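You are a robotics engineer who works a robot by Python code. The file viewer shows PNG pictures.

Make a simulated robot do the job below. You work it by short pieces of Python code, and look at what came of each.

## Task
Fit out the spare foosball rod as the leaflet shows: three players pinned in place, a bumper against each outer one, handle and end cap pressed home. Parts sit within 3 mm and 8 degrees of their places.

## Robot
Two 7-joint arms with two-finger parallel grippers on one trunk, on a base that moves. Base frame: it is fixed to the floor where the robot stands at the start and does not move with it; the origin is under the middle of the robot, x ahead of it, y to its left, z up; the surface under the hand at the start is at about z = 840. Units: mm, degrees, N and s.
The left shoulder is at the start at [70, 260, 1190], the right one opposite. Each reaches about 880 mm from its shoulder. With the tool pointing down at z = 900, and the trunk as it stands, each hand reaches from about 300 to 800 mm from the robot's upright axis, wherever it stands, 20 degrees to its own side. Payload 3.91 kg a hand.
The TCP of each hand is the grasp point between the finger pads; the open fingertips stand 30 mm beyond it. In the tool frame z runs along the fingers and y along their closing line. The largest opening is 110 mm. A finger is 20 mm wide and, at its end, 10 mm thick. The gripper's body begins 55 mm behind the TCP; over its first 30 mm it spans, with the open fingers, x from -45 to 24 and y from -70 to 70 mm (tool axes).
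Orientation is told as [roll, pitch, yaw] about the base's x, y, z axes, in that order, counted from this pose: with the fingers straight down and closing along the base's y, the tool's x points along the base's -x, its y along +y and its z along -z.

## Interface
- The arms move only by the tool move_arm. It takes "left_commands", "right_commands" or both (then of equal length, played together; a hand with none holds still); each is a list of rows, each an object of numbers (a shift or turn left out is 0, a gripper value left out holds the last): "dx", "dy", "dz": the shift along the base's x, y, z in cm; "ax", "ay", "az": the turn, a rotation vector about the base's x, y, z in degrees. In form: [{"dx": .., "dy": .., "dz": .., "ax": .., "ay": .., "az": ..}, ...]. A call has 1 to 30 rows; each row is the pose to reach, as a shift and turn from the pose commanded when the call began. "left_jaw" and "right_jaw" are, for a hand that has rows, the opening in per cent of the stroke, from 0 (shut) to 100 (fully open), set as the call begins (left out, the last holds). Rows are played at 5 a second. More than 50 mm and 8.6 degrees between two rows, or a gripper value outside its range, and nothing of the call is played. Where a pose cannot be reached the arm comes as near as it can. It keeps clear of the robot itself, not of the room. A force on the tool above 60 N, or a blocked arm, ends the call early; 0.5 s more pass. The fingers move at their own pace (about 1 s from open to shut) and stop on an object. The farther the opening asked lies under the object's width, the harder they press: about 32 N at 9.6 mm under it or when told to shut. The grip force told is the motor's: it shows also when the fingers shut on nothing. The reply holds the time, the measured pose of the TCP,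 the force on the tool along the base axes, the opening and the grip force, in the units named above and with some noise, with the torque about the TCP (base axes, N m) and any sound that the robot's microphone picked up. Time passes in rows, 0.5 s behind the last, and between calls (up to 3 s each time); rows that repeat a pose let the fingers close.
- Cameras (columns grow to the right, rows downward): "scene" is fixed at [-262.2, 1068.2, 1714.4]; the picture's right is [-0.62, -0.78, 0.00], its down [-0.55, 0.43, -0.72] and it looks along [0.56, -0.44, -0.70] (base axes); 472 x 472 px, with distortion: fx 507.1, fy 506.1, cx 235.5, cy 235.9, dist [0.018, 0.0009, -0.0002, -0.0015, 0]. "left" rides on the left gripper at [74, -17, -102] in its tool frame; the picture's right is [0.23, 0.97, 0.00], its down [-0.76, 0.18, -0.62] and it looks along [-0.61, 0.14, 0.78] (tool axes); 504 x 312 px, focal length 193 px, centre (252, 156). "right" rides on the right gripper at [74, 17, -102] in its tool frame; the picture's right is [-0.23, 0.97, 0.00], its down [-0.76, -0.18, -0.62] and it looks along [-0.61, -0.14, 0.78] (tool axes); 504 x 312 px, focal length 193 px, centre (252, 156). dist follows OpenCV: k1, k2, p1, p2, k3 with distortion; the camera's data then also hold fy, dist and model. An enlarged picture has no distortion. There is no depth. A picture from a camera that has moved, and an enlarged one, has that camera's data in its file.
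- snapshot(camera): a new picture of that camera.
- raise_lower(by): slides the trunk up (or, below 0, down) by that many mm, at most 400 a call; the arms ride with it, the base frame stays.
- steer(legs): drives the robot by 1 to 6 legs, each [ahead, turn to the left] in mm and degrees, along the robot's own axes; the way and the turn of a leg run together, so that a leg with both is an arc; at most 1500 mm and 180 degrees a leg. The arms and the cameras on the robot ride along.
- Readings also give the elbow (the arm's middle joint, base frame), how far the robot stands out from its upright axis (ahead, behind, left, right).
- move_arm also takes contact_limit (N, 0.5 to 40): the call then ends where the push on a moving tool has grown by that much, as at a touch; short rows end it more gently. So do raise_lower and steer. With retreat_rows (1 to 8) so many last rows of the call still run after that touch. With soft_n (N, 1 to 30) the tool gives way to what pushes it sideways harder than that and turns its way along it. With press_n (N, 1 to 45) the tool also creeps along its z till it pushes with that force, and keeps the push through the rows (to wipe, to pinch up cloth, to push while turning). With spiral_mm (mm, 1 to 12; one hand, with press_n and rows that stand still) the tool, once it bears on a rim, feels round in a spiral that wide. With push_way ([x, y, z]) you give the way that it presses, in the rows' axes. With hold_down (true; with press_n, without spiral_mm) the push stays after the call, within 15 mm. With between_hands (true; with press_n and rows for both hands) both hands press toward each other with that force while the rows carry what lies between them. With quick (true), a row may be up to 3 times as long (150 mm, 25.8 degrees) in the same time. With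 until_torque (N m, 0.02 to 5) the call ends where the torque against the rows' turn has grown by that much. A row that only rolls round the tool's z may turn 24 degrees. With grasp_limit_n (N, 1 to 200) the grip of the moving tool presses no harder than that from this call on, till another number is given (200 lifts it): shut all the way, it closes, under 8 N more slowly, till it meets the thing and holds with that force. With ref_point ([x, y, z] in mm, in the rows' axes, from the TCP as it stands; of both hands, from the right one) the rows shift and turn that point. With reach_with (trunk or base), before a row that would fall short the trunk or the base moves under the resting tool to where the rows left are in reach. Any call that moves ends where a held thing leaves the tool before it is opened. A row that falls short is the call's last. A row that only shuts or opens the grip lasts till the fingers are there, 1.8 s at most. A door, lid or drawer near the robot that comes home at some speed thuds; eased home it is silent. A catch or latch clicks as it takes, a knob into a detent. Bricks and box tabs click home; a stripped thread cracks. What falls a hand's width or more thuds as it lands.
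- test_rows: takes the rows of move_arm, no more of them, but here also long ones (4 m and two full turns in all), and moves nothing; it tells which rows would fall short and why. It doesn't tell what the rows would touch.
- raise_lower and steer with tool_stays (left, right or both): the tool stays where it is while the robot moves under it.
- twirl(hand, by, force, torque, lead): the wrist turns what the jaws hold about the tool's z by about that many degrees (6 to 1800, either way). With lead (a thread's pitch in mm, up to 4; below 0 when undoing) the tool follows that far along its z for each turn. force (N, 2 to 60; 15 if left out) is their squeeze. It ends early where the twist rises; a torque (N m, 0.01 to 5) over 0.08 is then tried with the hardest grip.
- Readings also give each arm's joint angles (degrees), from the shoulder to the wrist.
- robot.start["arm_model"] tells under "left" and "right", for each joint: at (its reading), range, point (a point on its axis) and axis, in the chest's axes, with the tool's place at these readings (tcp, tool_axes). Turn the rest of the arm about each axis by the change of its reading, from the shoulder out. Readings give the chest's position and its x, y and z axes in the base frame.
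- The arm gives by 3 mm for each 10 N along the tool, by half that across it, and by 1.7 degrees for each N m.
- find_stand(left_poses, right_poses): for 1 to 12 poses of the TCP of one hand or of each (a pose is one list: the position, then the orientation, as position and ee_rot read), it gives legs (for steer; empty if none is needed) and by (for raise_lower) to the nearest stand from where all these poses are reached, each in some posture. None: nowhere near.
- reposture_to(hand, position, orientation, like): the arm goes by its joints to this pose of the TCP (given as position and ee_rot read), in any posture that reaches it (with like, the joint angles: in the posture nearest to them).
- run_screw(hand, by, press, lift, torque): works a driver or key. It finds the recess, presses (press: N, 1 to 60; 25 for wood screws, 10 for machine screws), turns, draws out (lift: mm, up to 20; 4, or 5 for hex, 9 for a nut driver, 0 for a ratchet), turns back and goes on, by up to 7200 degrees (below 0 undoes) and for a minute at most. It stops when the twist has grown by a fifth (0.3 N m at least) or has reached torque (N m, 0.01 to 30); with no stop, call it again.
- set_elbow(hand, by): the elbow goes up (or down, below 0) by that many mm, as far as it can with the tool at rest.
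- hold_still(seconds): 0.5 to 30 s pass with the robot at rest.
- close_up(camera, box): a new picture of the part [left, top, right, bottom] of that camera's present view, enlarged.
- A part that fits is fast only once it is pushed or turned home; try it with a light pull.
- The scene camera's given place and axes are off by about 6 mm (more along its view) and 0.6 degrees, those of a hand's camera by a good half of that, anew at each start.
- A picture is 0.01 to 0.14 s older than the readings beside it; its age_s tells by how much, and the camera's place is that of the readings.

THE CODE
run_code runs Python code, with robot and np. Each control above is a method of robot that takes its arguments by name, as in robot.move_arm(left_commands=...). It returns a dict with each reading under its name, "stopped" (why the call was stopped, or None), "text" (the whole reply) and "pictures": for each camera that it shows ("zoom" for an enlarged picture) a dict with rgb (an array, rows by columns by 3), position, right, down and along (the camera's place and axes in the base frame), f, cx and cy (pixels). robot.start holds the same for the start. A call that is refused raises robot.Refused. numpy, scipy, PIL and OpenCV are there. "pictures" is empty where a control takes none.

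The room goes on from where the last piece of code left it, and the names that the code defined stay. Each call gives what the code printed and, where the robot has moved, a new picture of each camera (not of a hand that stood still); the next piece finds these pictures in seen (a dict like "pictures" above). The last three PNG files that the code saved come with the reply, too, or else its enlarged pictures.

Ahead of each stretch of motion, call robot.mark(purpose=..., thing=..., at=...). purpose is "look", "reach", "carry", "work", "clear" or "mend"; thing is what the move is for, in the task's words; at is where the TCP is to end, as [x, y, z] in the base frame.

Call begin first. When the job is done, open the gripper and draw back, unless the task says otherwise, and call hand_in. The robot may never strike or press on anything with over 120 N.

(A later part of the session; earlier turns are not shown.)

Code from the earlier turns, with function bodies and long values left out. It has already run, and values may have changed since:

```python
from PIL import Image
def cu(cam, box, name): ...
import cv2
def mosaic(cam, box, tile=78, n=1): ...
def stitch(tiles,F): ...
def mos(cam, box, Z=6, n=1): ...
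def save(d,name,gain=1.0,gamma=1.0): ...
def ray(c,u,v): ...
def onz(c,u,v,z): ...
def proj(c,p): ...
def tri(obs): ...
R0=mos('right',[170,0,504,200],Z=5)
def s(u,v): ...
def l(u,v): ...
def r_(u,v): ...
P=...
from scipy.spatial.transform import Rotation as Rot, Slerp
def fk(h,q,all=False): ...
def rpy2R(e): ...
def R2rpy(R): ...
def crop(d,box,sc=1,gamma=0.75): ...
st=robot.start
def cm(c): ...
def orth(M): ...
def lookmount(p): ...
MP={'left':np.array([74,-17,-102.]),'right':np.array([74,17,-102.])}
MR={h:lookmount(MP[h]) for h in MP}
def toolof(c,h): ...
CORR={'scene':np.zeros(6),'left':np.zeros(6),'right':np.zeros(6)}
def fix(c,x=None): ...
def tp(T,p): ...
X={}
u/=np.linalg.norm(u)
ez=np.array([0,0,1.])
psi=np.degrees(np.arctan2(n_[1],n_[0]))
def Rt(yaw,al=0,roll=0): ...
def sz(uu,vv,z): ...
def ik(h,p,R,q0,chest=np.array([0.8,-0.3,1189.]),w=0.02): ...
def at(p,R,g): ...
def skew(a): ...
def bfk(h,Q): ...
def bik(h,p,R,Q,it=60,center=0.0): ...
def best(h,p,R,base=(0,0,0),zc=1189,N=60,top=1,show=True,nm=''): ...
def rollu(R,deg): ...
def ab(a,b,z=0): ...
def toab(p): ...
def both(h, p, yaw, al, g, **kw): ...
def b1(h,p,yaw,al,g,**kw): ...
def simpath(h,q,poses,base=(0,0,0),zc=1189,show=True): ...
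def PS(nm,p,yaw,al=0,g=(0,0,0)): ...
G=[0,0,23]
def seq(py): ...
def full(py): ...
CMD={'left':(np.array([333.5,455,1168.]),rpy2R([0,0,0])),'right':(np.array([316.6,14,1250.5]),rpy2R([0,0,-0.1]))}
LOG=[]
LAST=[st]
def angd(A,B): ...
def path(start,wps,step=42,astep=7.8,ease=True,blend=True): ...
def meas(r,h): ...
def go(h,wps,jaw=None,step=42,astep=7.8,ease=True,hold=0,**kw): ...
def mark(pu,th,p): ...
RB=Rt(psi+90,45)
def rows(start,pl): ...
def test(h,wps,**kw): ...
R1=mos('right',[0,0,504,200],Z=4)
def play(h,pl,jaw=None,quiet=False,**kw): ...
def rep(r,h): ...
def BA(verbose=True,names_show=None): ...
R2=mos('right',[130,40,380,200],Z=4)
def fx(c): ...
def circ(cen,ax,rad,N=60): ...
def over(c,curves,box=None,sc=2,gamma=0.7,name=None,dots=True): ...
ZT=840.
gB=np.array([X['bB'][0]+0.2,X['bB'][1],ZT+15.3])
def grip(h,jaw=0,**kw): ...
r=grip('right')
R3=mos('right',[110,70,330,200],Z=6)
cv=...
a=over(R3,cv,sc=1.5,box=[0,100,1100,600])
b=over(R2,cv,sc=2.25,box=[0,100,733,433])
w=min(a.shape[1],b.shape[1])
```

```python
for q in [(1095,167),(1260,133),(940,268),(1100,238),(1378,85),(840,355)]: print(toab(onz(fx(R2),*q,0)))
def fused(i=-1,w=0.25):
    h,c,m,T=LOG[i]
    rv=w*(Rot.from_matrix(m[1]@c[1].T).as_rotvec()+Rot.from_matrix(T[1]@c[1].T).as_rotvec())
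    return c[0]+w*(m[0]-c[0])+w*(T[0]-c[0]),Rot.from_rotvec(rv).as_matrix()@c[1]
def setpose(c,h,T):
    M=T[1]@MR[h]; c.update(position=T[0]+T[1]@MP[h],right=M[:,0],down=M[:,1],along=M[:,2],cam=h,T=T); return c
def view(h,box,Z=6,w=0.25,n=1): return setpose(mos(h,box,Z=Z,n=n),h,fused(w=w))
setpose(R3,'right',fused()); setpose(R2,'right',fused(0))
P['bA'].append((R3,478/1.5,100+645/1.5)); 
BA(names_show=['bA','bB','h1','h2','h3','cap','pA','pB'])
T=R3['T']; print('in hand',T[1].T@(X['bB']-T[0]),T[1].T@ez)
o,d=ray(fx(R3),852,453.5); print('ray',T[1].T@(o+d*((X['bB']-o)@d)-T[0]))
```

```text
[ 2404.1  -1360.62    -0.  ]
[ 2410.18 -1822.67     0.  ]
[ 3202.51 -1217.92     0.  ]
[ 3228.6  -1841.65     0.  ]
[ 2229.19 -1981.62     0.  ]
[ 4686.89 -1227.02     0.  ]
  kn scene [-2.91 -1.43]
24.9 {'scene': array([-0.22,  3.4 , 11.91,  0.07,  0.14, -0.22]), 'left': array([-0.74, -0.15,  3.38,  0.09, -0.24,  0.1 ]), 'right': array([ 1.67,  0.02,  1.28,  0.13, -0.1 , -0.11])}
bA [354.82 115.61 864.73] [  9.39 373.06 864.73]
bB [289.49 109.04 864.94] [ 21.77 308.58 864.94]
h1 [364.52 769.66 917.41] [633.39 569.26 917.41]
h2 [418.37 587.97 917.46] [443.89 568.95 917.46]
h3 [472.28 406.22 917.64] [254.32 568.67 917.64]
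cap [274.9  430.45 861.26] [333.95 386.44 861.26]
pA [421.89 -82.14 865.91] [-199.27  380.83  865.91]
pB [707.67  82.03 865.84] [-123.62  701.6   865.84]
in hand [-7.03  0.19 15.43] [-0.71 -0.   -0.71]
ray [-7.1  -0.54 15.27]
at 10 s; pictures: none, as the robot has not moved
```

```python
BTOP=np.array([-7.05,0,15.35]); BAX=np.array([0.7071,0,0.7071]); BLEAD=BTOP+24*BAX
RT=Rt(psi-90,-45)
mark('carry','first bumper',at(ab(660,569.5,910),RT,BLEAD))
r=robot.raise_lower(by=70); print(r['right_position'],r['chest position'],r['stopped'],r['right_opening'])
r=robot.steer(legs=[[0,106.5],[470,0],[0,-54.6]]); print(r['text'])
```

```text
[294.2, 93.8, 940.4] [0.9, 1.5, 1261.3] None 31.0
t: 21.5
left_position: [-291.4, 991.6, 1237.3]
left_ee_rot: [-0.1, 0.0, 52.4]
left_ft_force: [0.1, 0.7, 0.0]
left_ft_torque: [0.0, 0.0, -0.01]
left_opening: 110.0
left_grasp_force: 0.0
left_joint angles: [1.8, 133.4, 11.8, 126.2, -69.6, 41.3, 138.0]
left_elbow: [-498.7, 847.8, 1525.7]
right_position: [-30.0, 739.4, 939.2]
right_ee_rot: [-0.2, -44.8, 159.4]
right_ft_force: [-0.3, 0.5, 0.1]
right_ft_torque: [-0.02, -0.05, -0.03]
right_opening: 31.0
right_grasp_force: 32.3
right_joint angles: [70.6, 12.2, -97.1, 121.4, -43.0, -18.0, 76.4]
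right_elbow: [369.9, 597.7, 1129.2]
trunk travel left (down, up): [-771.0, 169.0]
robot x, y, heading: [-134.8, 448.3, 52.3]
stands out: [500.0, 284.0, 615.0, 377.0]
chest position: [-136.2, 451.7, 1261.0]
chest axes: [[0.6119, 0.7909, 0.0001], [-0.7909, 0.6119, -0.0006], [-0.0005, 0.0003, 1.0]]
at 22 s; pictures: scene, right, left
```

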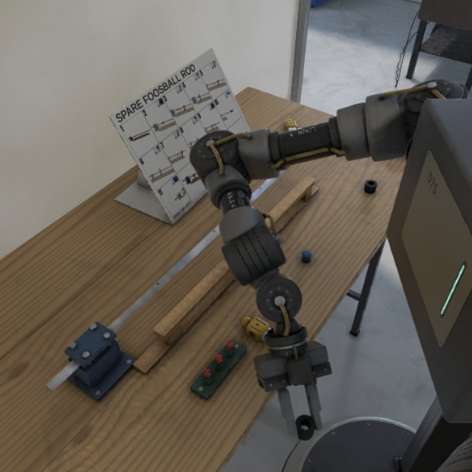

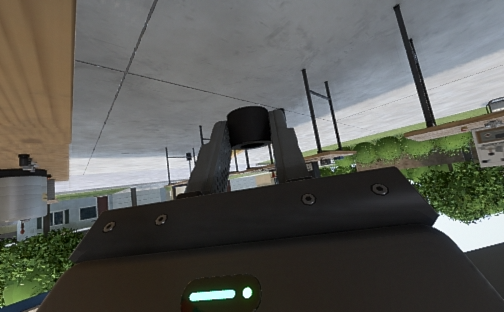

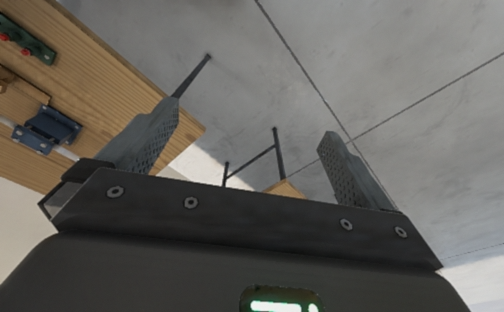

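```python
LAST[0]=r
def recmd(h,r):
    m=meas(r,h); T=toolof(robot.snapshot(camera=h)['pictures'][h],h)
    R=orth(m[1]+T[1]); return (m[0]+T[0])/2,R,m,T
p,R_,m,T=recmd('right',r); print(m[0],T[0],R2rpy(m[1]),R2rpy(T[1]))
_,c0,m0,T0=LOG[-1]; p0=(m0[0]+T0[0])/2; Rm0=orth(m0[1]+T0[1])
CMD['right']=(p+R_@Rm0.T@(c0[0]-p0),R_@Rm0.T@c0[1]); print(CMD['right'][0],R2rpy(CMD['right'][1]))
p,R_,m,T=recmd('left',r); CMD['left']=(p,R_)
L1=setpose(mos('left',[0,0,120,180],Z=6),'left',CMD['left']); save(L1,'a.png',gamma=0.7); print([(n,proj(fx(L1),X[n])) for n in('scr','bolt','rLn')])
BASE=(-135.5,450,52.3)
RODB=569.0; RODZ=910.
def rod(a,db=0,dz=0): return ab(a,RODB+db,RODZ+dz)
w1=[PS('v',ab(620,390,1010),-175,22,G),PS('v',ab(430,545,1030),-125,-12,G),PS('v',ab(130,569,985),-80,-38,G)]
w2=[PS('v',ab(0,569,965),psi-90,-45,BLEAD),PS('pre',rod(0),psi-90,-45,BLEAD)]
w3=[PS('h1',rod(665),psi-90,-45,BLEAD)]
simpath('right',r['right_joint angles'],w1+w2+w3,base=BASE,zc=1261)
test('right',w1+w2+w3,step=80,astep=15); print(len(path(CMD['right'],w1)))
```

```text
[-30.  739.4 939.2] [-27.92 742.58 940.55] [ -0.2 -44.8 159.4] [ -0.24 -44.82 159.18]
[-27.86 740.78 941.2 ] [  0.05 -44.97 158.97]
[('scr', array([267.24, 652.82])), ('bolt', array([ 95.7 , 848.34])), ('rLn', array([  9.03, 524.  ]))]
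v          [ 100.   29. -100.  118.  -65.   20.   49.] min margin 19 err 0.0 elbow [ 445.  522. 1314.]
v          [ 119.   58. -117.  137.  -74.   -3.  -16.] min margin 7 err 0.0 elbow [ 479.  319. 1358.]
v          [  95.  116.  -99.  101.  -67.   30. -148.] min margin 4 err 0.0 elbow [ 311.   22. 1243.]
v          [  51.  106. -101.   64.  -38.   73. -168.] min margin 3 err 0.0 elbow [ 370.   70. 1304.]
pre        [  62.  102. -121.   62.  -16.   73. -154.] min margin 12 err 0.0 elbow [ 377.   73. 1271.]
h1         [  62.   51.  -79.  106.  -38.  -13. -105.] min margin 22 err 0.0 elbow [ 474.  365. 1144.]
23 rows: every row is in reach
22
at 22 s; pictures: scene, a.png
```

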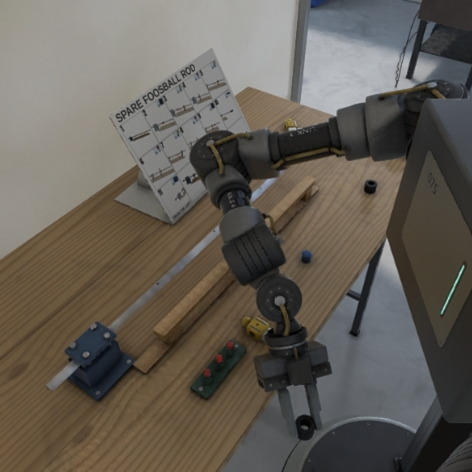

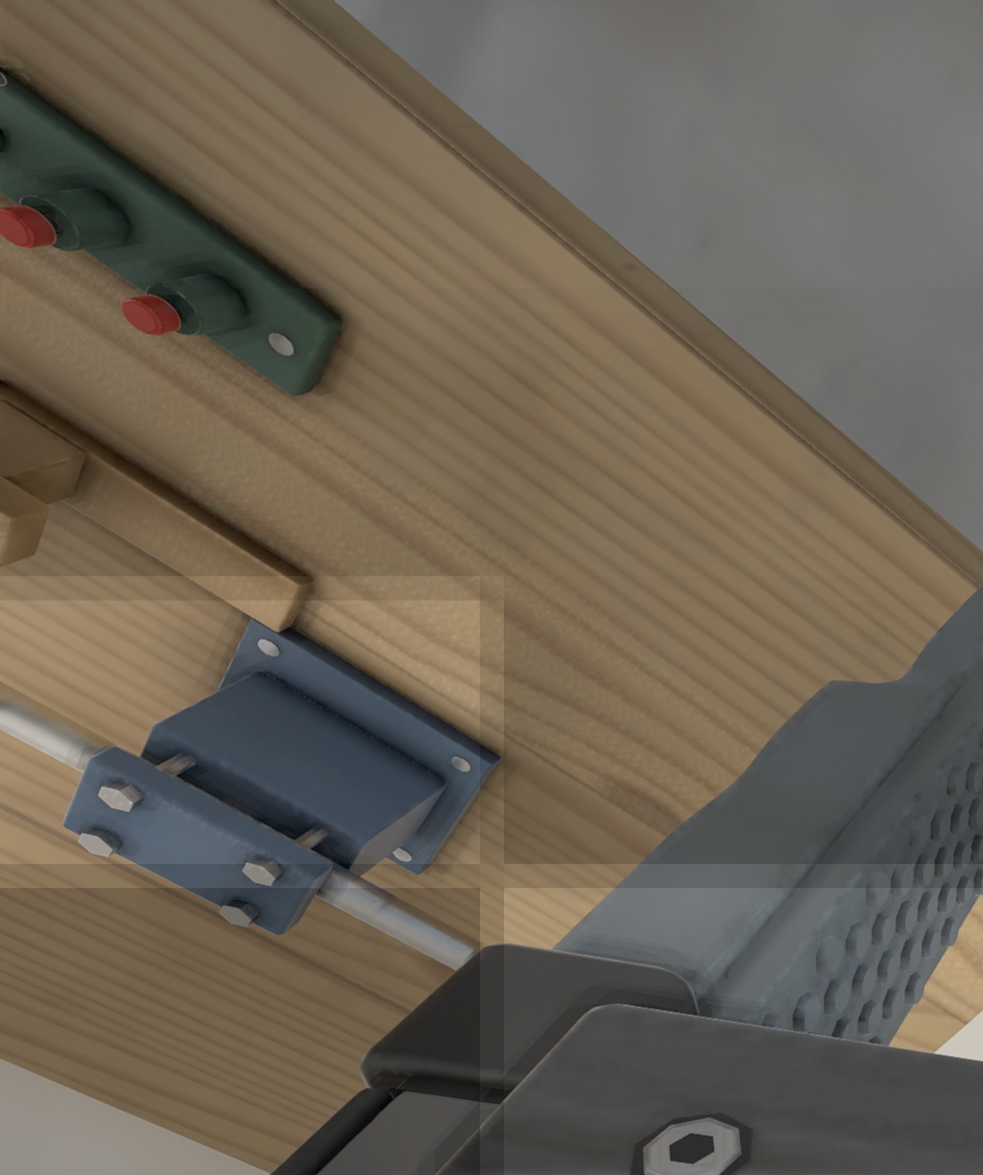

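```python
w1=[PS('v',ab(620,400,1010),-175,22,G),PS('v',ab(430,560,1025),-128,-12,G),PS('v',ab(130,572,985),-84,-36,G)]
r=go('right',w1)
R4=view('right',[130,0,380,200],Z=5); save(R4,'a.png',gamma=0.75)
print([(n,proj(fx(R4),X[n])) for n in('h3','rRf','baseR','handle')],proj(fx(R4),rod(17)))
```

```text
t 26.4 stop=None pos(ab) [ 117.48  570.66 1002.45] err(ab) [ 0.77  1.14 -1.16] rot err(ab) [-0.11 -0.12 -0.12] cam-read [-0.11  2.06  1.25]
  F(ab) [-0.39 -0.43 -0.5 ] Tq(ab) [-0.02  0.01 -0.06] open 31.0 grip 32.1 q [  99.  117. -100.  103.  -68.   26. -144.] elbow [ 306.   22. 1233.] chest [-134.5, 450.9, 1262.4]
[('h3', array([424.44, 152.2 ])), ('rRf', array([456.16, 828.91])), ('baseR', array([455.31, 936.09])), ('handle', array([912.72, -70.22]))] [ 810.8  1155.13]
at 26 s; pictures: scene, right, a.png
```

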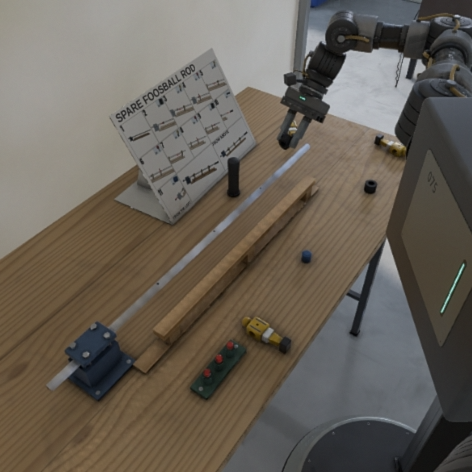

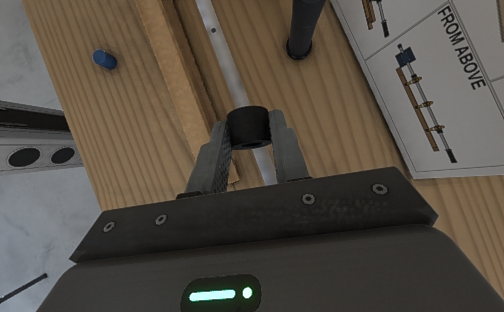

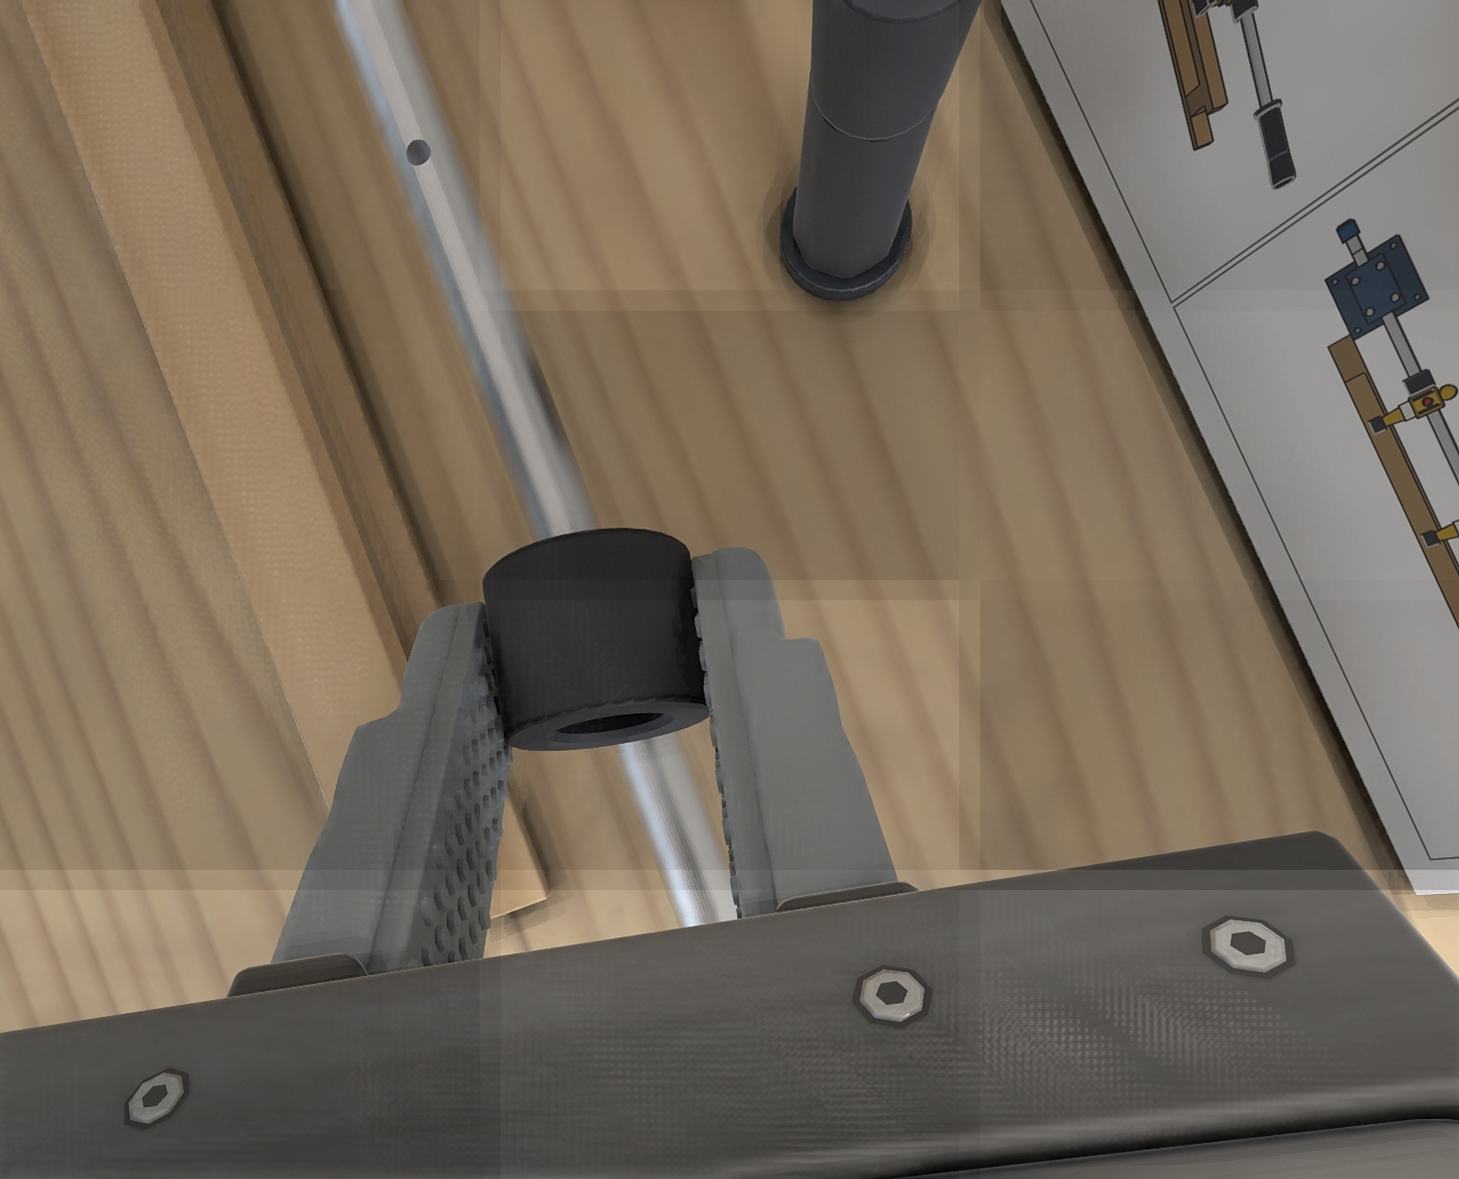

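```python
R4b=view('right',[70,30,150,80],Z=6); save(R4b,'b.png',gamma=0.75); print(proj(fx(R4b),X['cap']))
RODB=568.0
r=go('right',[PS('v',rod(8,0,50),psi-90,-45,BLEAD),PS('pre',rod(0),psi-90,-45,BLEAD)],step=35)
R5=view('right',[170,0,330,180],Z=6); 
cvs=lambda T:[circ(tp(T,BLEAD),T[1]@BAX,15.6),circ(tp(T,BTOP),T[1]@BAX,15.6),circ(tp(T,BLEAD),T[1]@BAX,8.5),circ(rod(17),u,8),circ(rod(60),u,8),circ(rod(100),u,8)]
over(R5,cvs(R5['T']),name='a.png',sc=1.5)
S5=mos('scene',[275,105,350,180],n=2); S5['cam']='scene'
over(S5,cvs(R5['T']),name='c.png',sc=4)
```

```text
[177.82 160.53]
t 28.2 stop=None pos(ab) [-29.19 567.98 926.02] err(ab) [ 0.68 -0.02  0.18] rot err(ab) [ 0.31 -0.07  0.09] cam-read [-0.56  0.24  1.82]
  F(ab) [-0.51 -1.09 -0.3 ] Tq(ab) [ 0.01 -0.04  0.01] open 31.0 grip 32.0 q [  67.  102. -120.   60.  -32.   73. -167.] elbow [ 380.   77. 1265.] chest [-133.8, 451.5, 1257.0]
box [251, 0, 659, 939] sc 1.5
box [46, 136, 307, 389] sc 4
at 28 s; pictures: scene, right, b.png, a.png, c.png
```

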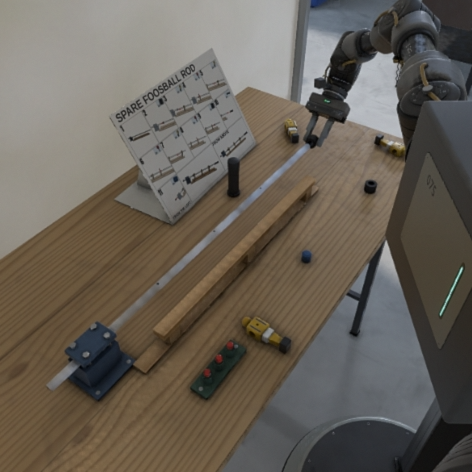

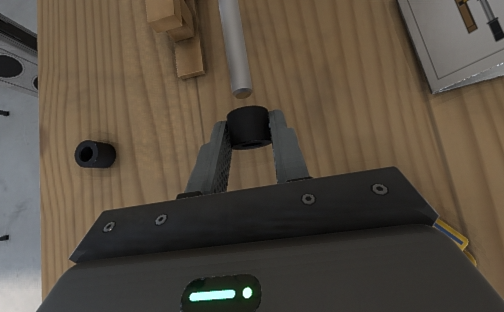

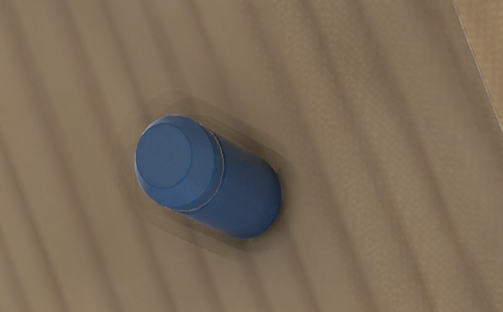

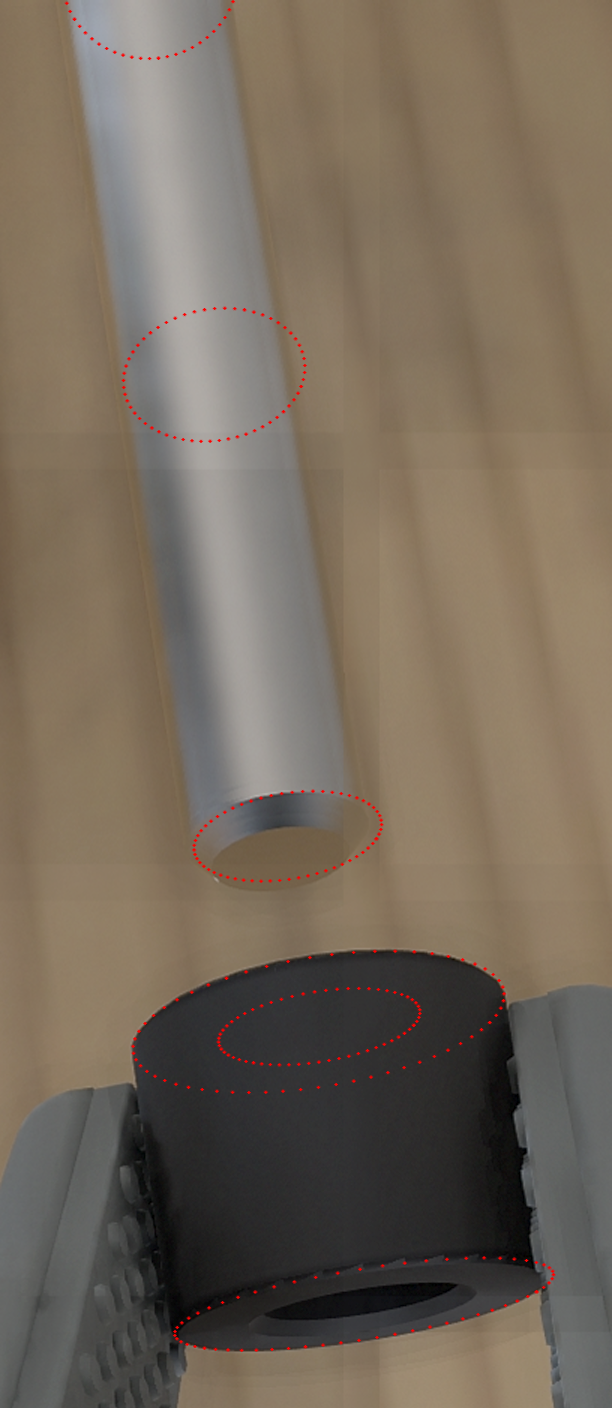

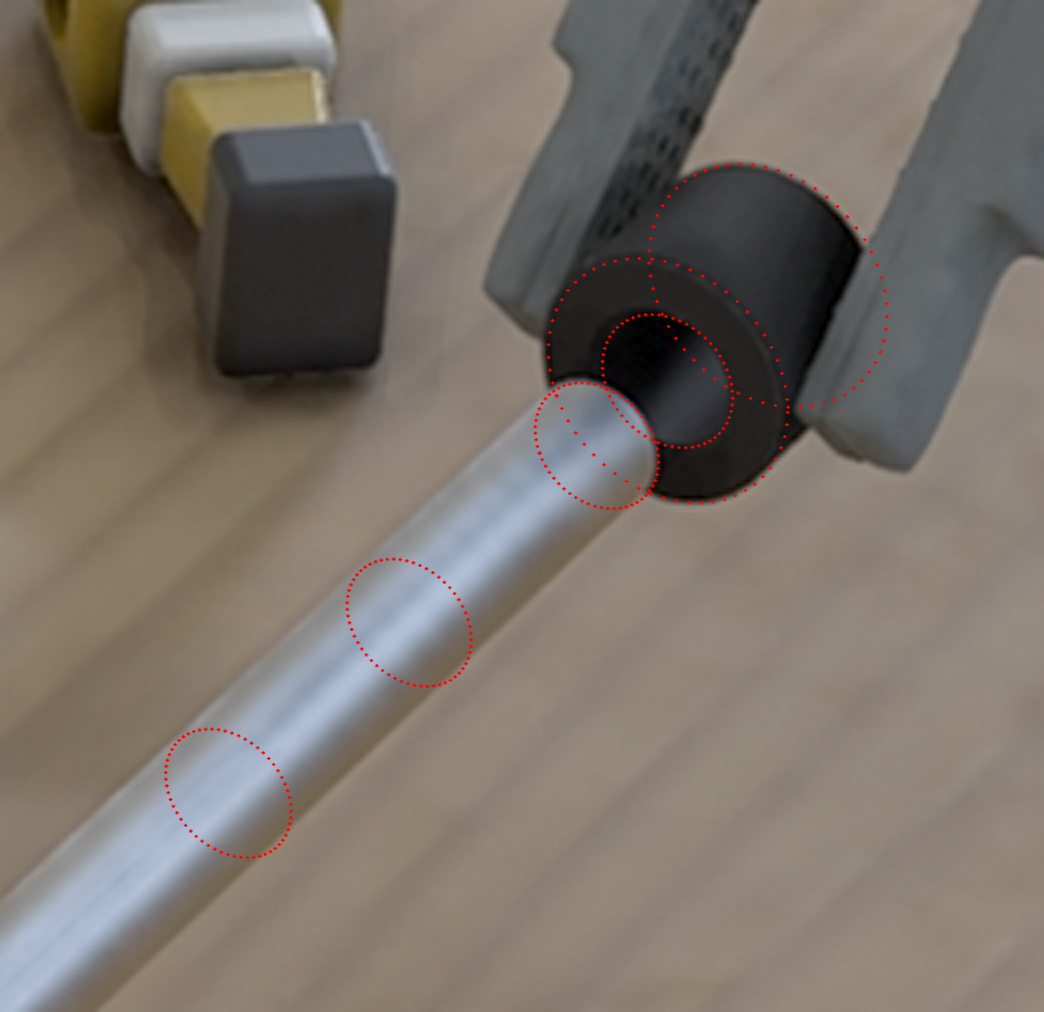

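```python
RODB=567.3; RODZ=910.4
mark('work','first bumper onto the rod',at(rod(672),RT,BLEAD))
pl=[PS('',rod(a),psi-90,-45,BLEAD)[1:] for a in(8,16,24,34,46,60,60,60)]
r=play('right',pl,contact_limit=8)
R6=view('right',[190,0,310,190],Z=6); over(R6,cvs(R6['T'])[:3]+[circ(rod(a),u,8) for a in(15.5,80,120,160)],name='a.png',sc=1.2)
```

```text
t 29.9 stop=stopped in row 4 (right hand): the force on the tool changed by as much as was asked; the commanded pose now lies on the row's line, as far along as the tool got pos(ab) [-10.78 568.56 926.12] err(ab) [-40.91   1.26  -0.12] rot err(ab) [-0.16  0.33  0.17] cam-read [2.03 0.35 1.62]
  F(ab) [0.59 0.49 0.9 ] Tq(ab) [-0.01  0.02 -0.04] open 31.0 grip 31.9 q [  66.  103. -118.   66.  -28.   69. -162.] elbow [ 371.   71. 1270.] chest [-134.6, 450.5, 1258.7]
  > stopped in row 4 (right hand): the force on the tool changed by as much as was asked; the commanded pose now lies on the row's line, as far along as the tool got
box [113, 0, 539, 939] sc 1.2
at 30 s; pictures: scene, right, a.png
```

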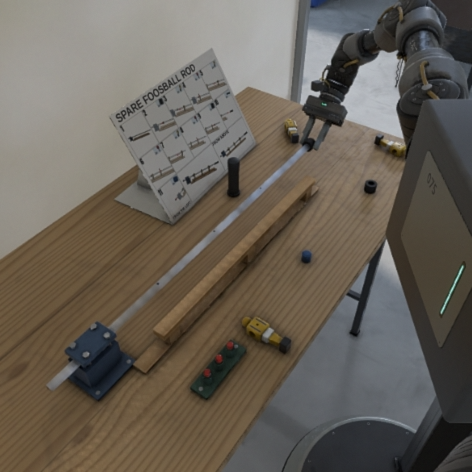

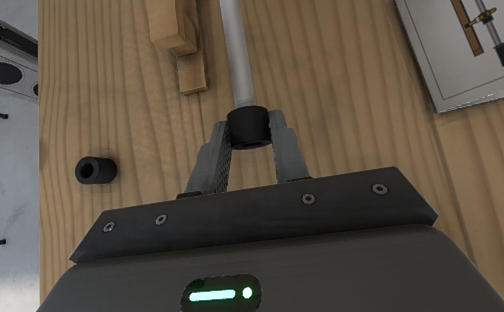

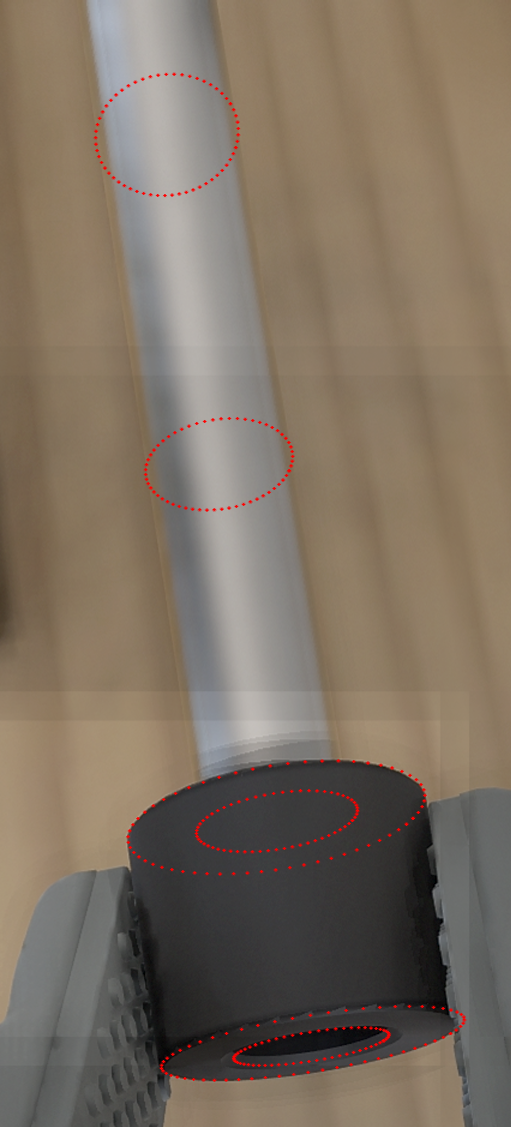

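```python
def online(start,pl,p):
    W=[start]+list(pl); bst=None
    for (p0,R0_),(p1,R1_) in zip(W[:-1],W[1:]):
        d=p1-p0; L2=d@d; s_=0 if L2<1e-9 else np.clip((p-p0)@d/L2,0,1); e=np.linalg.norm(p0+s_*d-p)
        if bst is None or e<bst[0]: bst=(e,p0+s_*d,Rot.from_rotvec(s_*Rot.from_matrix(R1_@R0_.T).as_rotvec()).as_matrix()@R0_)
    return bst[1],bst[2]
def play(h,pl,jaw=None,quiet=False,**kw):
    start=CMD[h]; a={h+'_commands':rows(start,pl)}
    if jaw is not None: a[h+'_jaw']=jaw/1.1
    r=robot.move_arm(**a,**kw); CMD[h]=pl[-1]; LAST[0]=r
    T=toolof(robot.snapshot(camera=h)['pictures'][h],h); r['T']=T; m=meas(r,h); av=((m[0]+T[0])/2,orth(m[1]+T[1]))
    if any(k in kw for k in('press_n','soft_n')): CMD[h]=av
    elif r['stopped']: CMD[h]=online(start,pl,av[0])
    LOG.append((h,CMD[h],m,T))
    if not quiet or r['stopped']: rep(r,h)
    return r
def rep(r,h):
    p,R=r['T']; F=np.array(r[h+'_ft_force']); c=CMD[h]; m=meas(r,h)
    print(f"t {r['t']} cmd(ab) {toab(c[0])} cam err {toab(p-c[0])} read err {toab(m[0]-c[0])} rot err {toab(np.degrees(Rot.from_matrix(orth(R+m[1])@c[1].T).as_rotvec()))}\n  F(ab) {toab(F)} Tq(ab) {toab(r[h+'_ft_torque'])} open {r[h+'_opening']} grip {r[h+'_grasp_force']} q {np.round(r[h+'_joint angles'])} elbow {np.round(r[h+'_elbow'])} chest z {r['chest position'][2]}")
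    if h+'_mean force' in r: print('  mean F(ab)',toab(r[h+'_mean force']))
    for ln in r['text'].split('\n'):
        if ln.split(':')[0] not in st and not ln.startswith('at ') and 'joints allow' not in ln and 'mean force' not in ln: print('  >',ln)
h,c,m,T=LOG[-1]; CMD['right']=online(LOG[-2][1],pl,(m[0]+T[0])/2); LOG[-1]=(h,CMD['right'],m,T)
setpose(R6,'right',fused()); print(toab(tp(R6['T'],BLEAD)),toab(tp(CMD['right'],BLEAD)))
cv=cvs(R6['T'])[:3]+[circ(rod(a),u,8) for a in(30,60,100)]
over(R6,cv,name='a.png',sc=1.5)
S6=mos('scene',[275,105,350,180],n=2); S6['cam']='scene'; over(S6,cv,name='c.png',sc=4)
```

```text
[ 19.27 567.39 910.03] [ 19.22 567.3  910.4 ]
box [151, 18, 539, 939] sc 1.5
box [48, 154, 288, 389] sc 4
at 30 s; pictures: a.png, c.png
```

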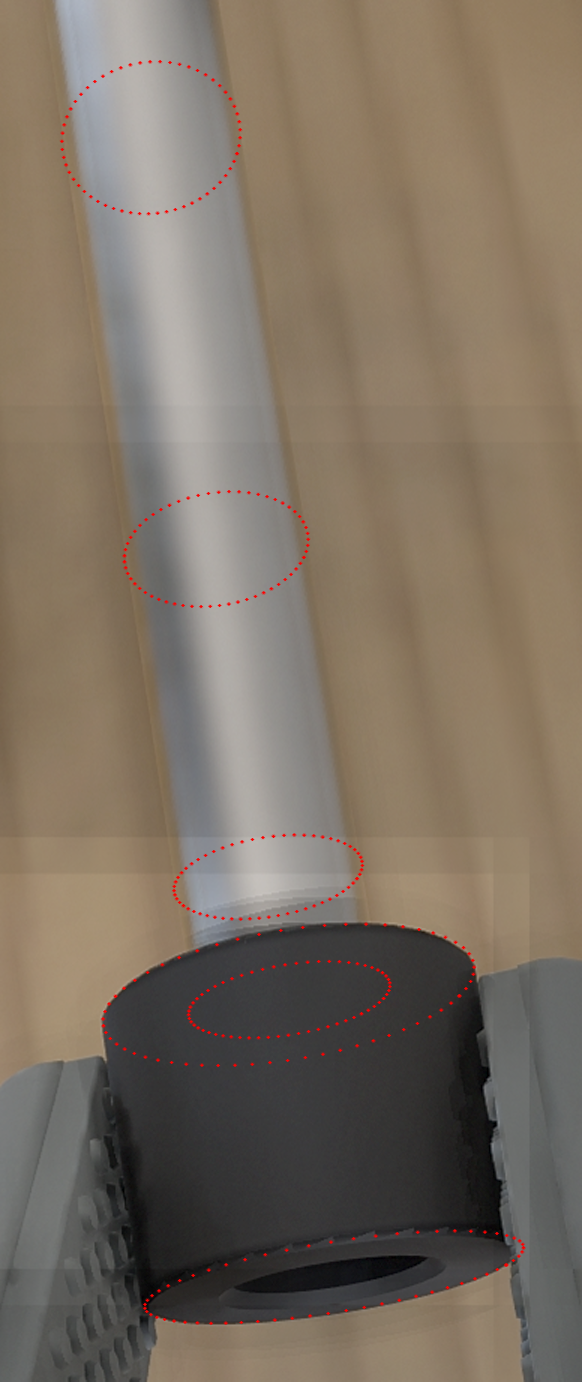

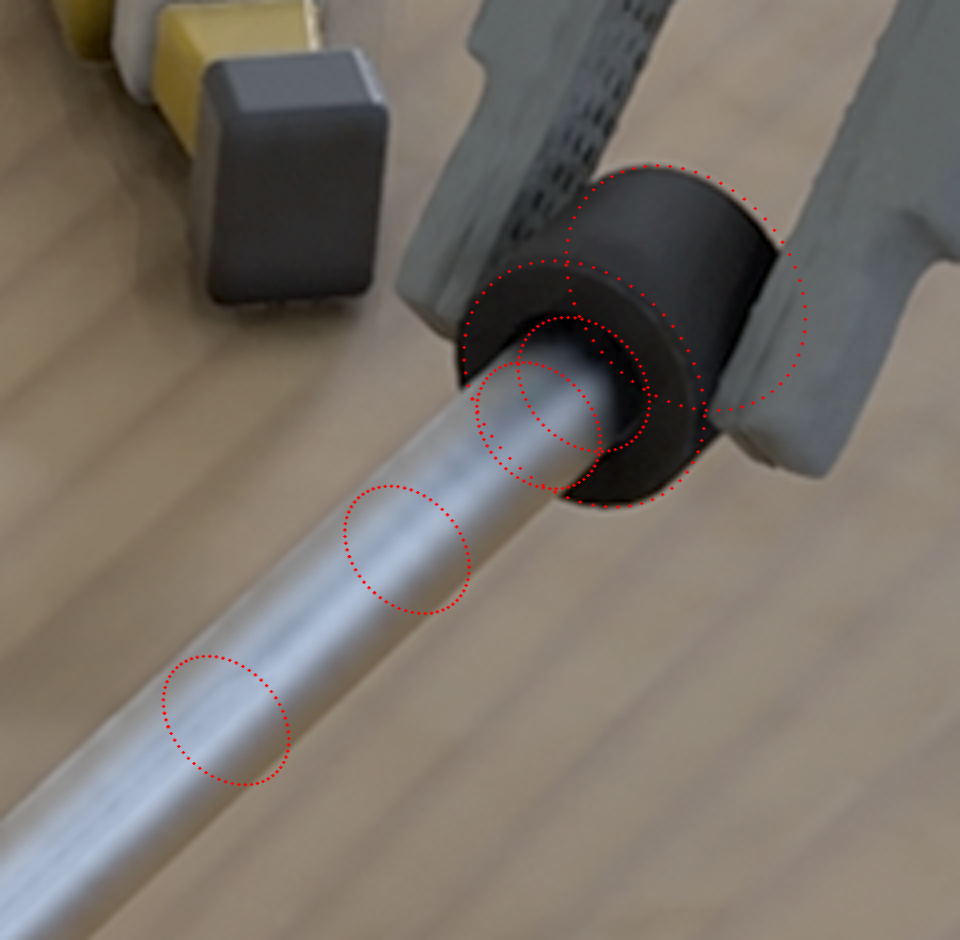

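```python
pl=[PS('',rod(a),psi-90,-45,BLEAD)[1:] for a in(24,30,38,48,60,60,60)]
r=play('right',pl,contact_limit=20)
```

```text
t 32.1 cmd(ab) [ 30.13 567.3  926.24] cam err [0.12 0.83 0.17] read err [ 0.71  0.8  -0.24] rot err [-0.2   0.24  0.14]
  F(ab) [0.16 0.15 0.7 ] Tq(ab) [ 0.02 -0.   -0.02] open 31.0 grip 31.9 q [  62.  106. -112.   76.  -24.   61. -155.] elbow [ 367.   62. 1283.] chest z 1257.1
  mean F(ab) [0.26 0.   0.3 ]
at 32 s; pictures: scene, right
```

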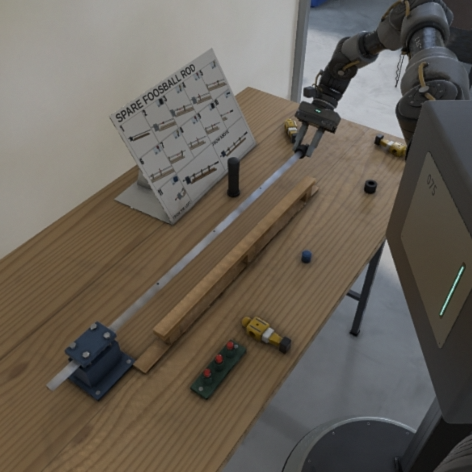

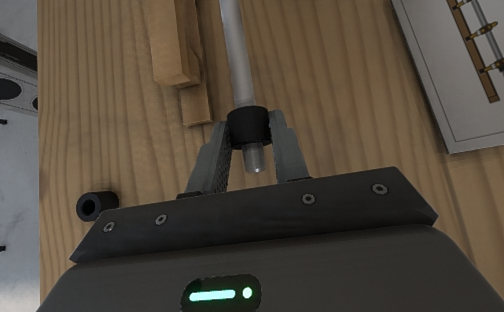

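```python
r=go('right',[PS('',rod(410),psi-90,-45,BLEAD)],step=22,hold=2)
R7=view('right',[170,0,330,190],Z=6); over(R7,cvs(R7['T'])[:3]+[circ(rod(a),u,8) for a in(425,480,520)]+[circ(rod(443.9,0,7.6),ez,2.5,20)],name='a.png',sc=1.5)
```

```text
t 36.0 cmd(ab) [380.13 567.3  926.24] cam err [-1.93 -0.08  0.37] read err [-1.61 -0.18 -1.64] rot err [-0.22  0.4   0.  ]
  F(ab) [-1.26  2.13  3.  ] Tq(ab) [-0.05  0.02 -0.02] open 31.0 grip 31.5 q [  69.   88. -102.  118.  -21.    8. -122.] elbow [ 439.  148. 1235.] chest z 1257.3
  mean F(ab) [-1.28  0.55  2.67]
box [242, 0, 659, 939] sc 1.5
at 36 s; pictures: scene, right, a.png
```

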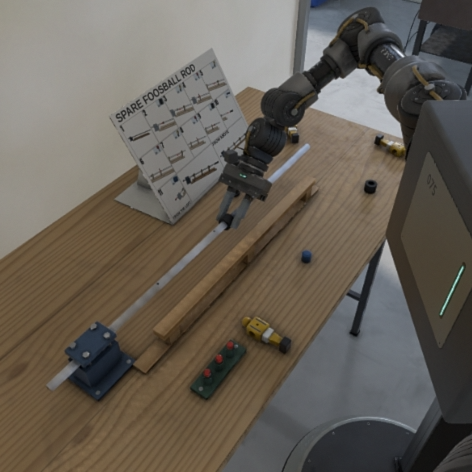

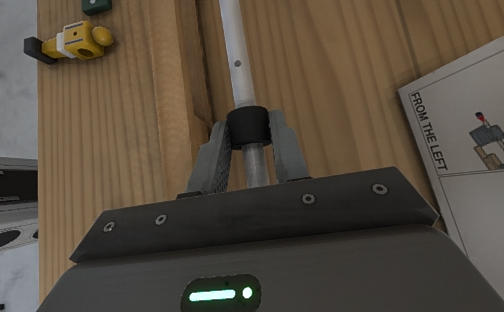

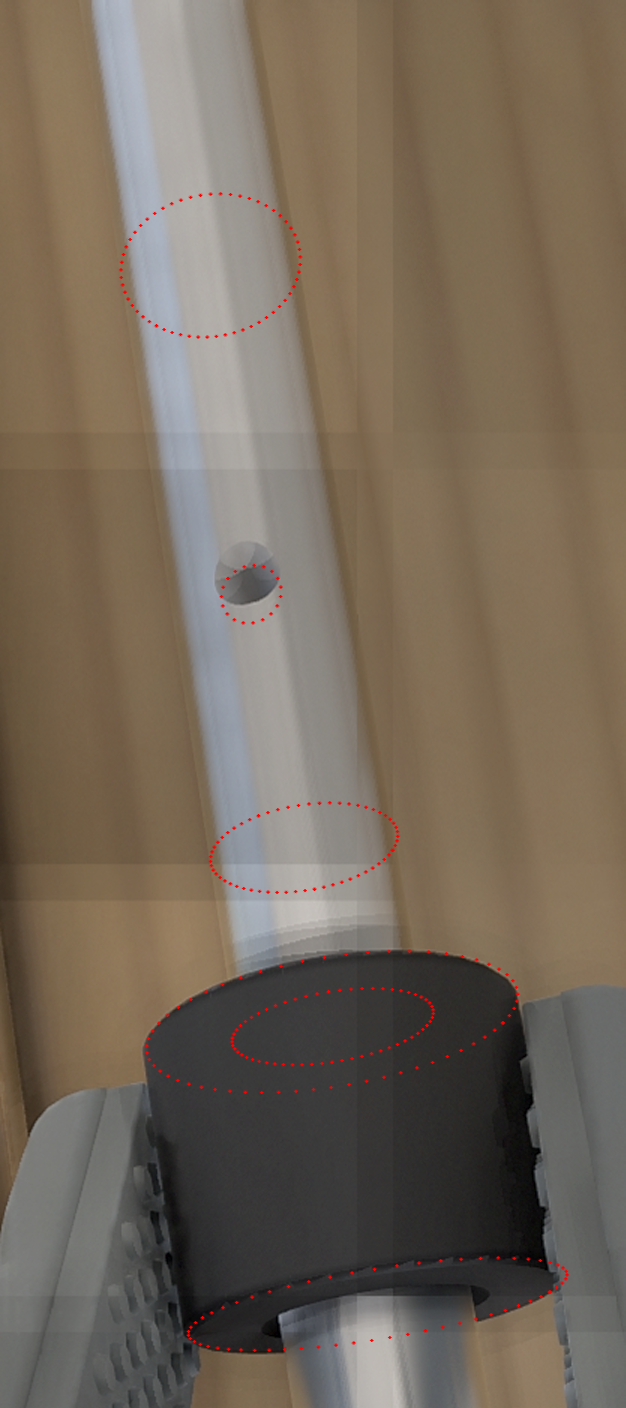

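```python
R7b=view('right',[15,0,135,75],Z=6); im=crop(R7b,[0,0,984,600],2); Image.fromarray(im).save('a.png'); print(R7b['rgb'].shape)
```

```text
(600, 983, 3)
at 36 s; pictures: a.png
```

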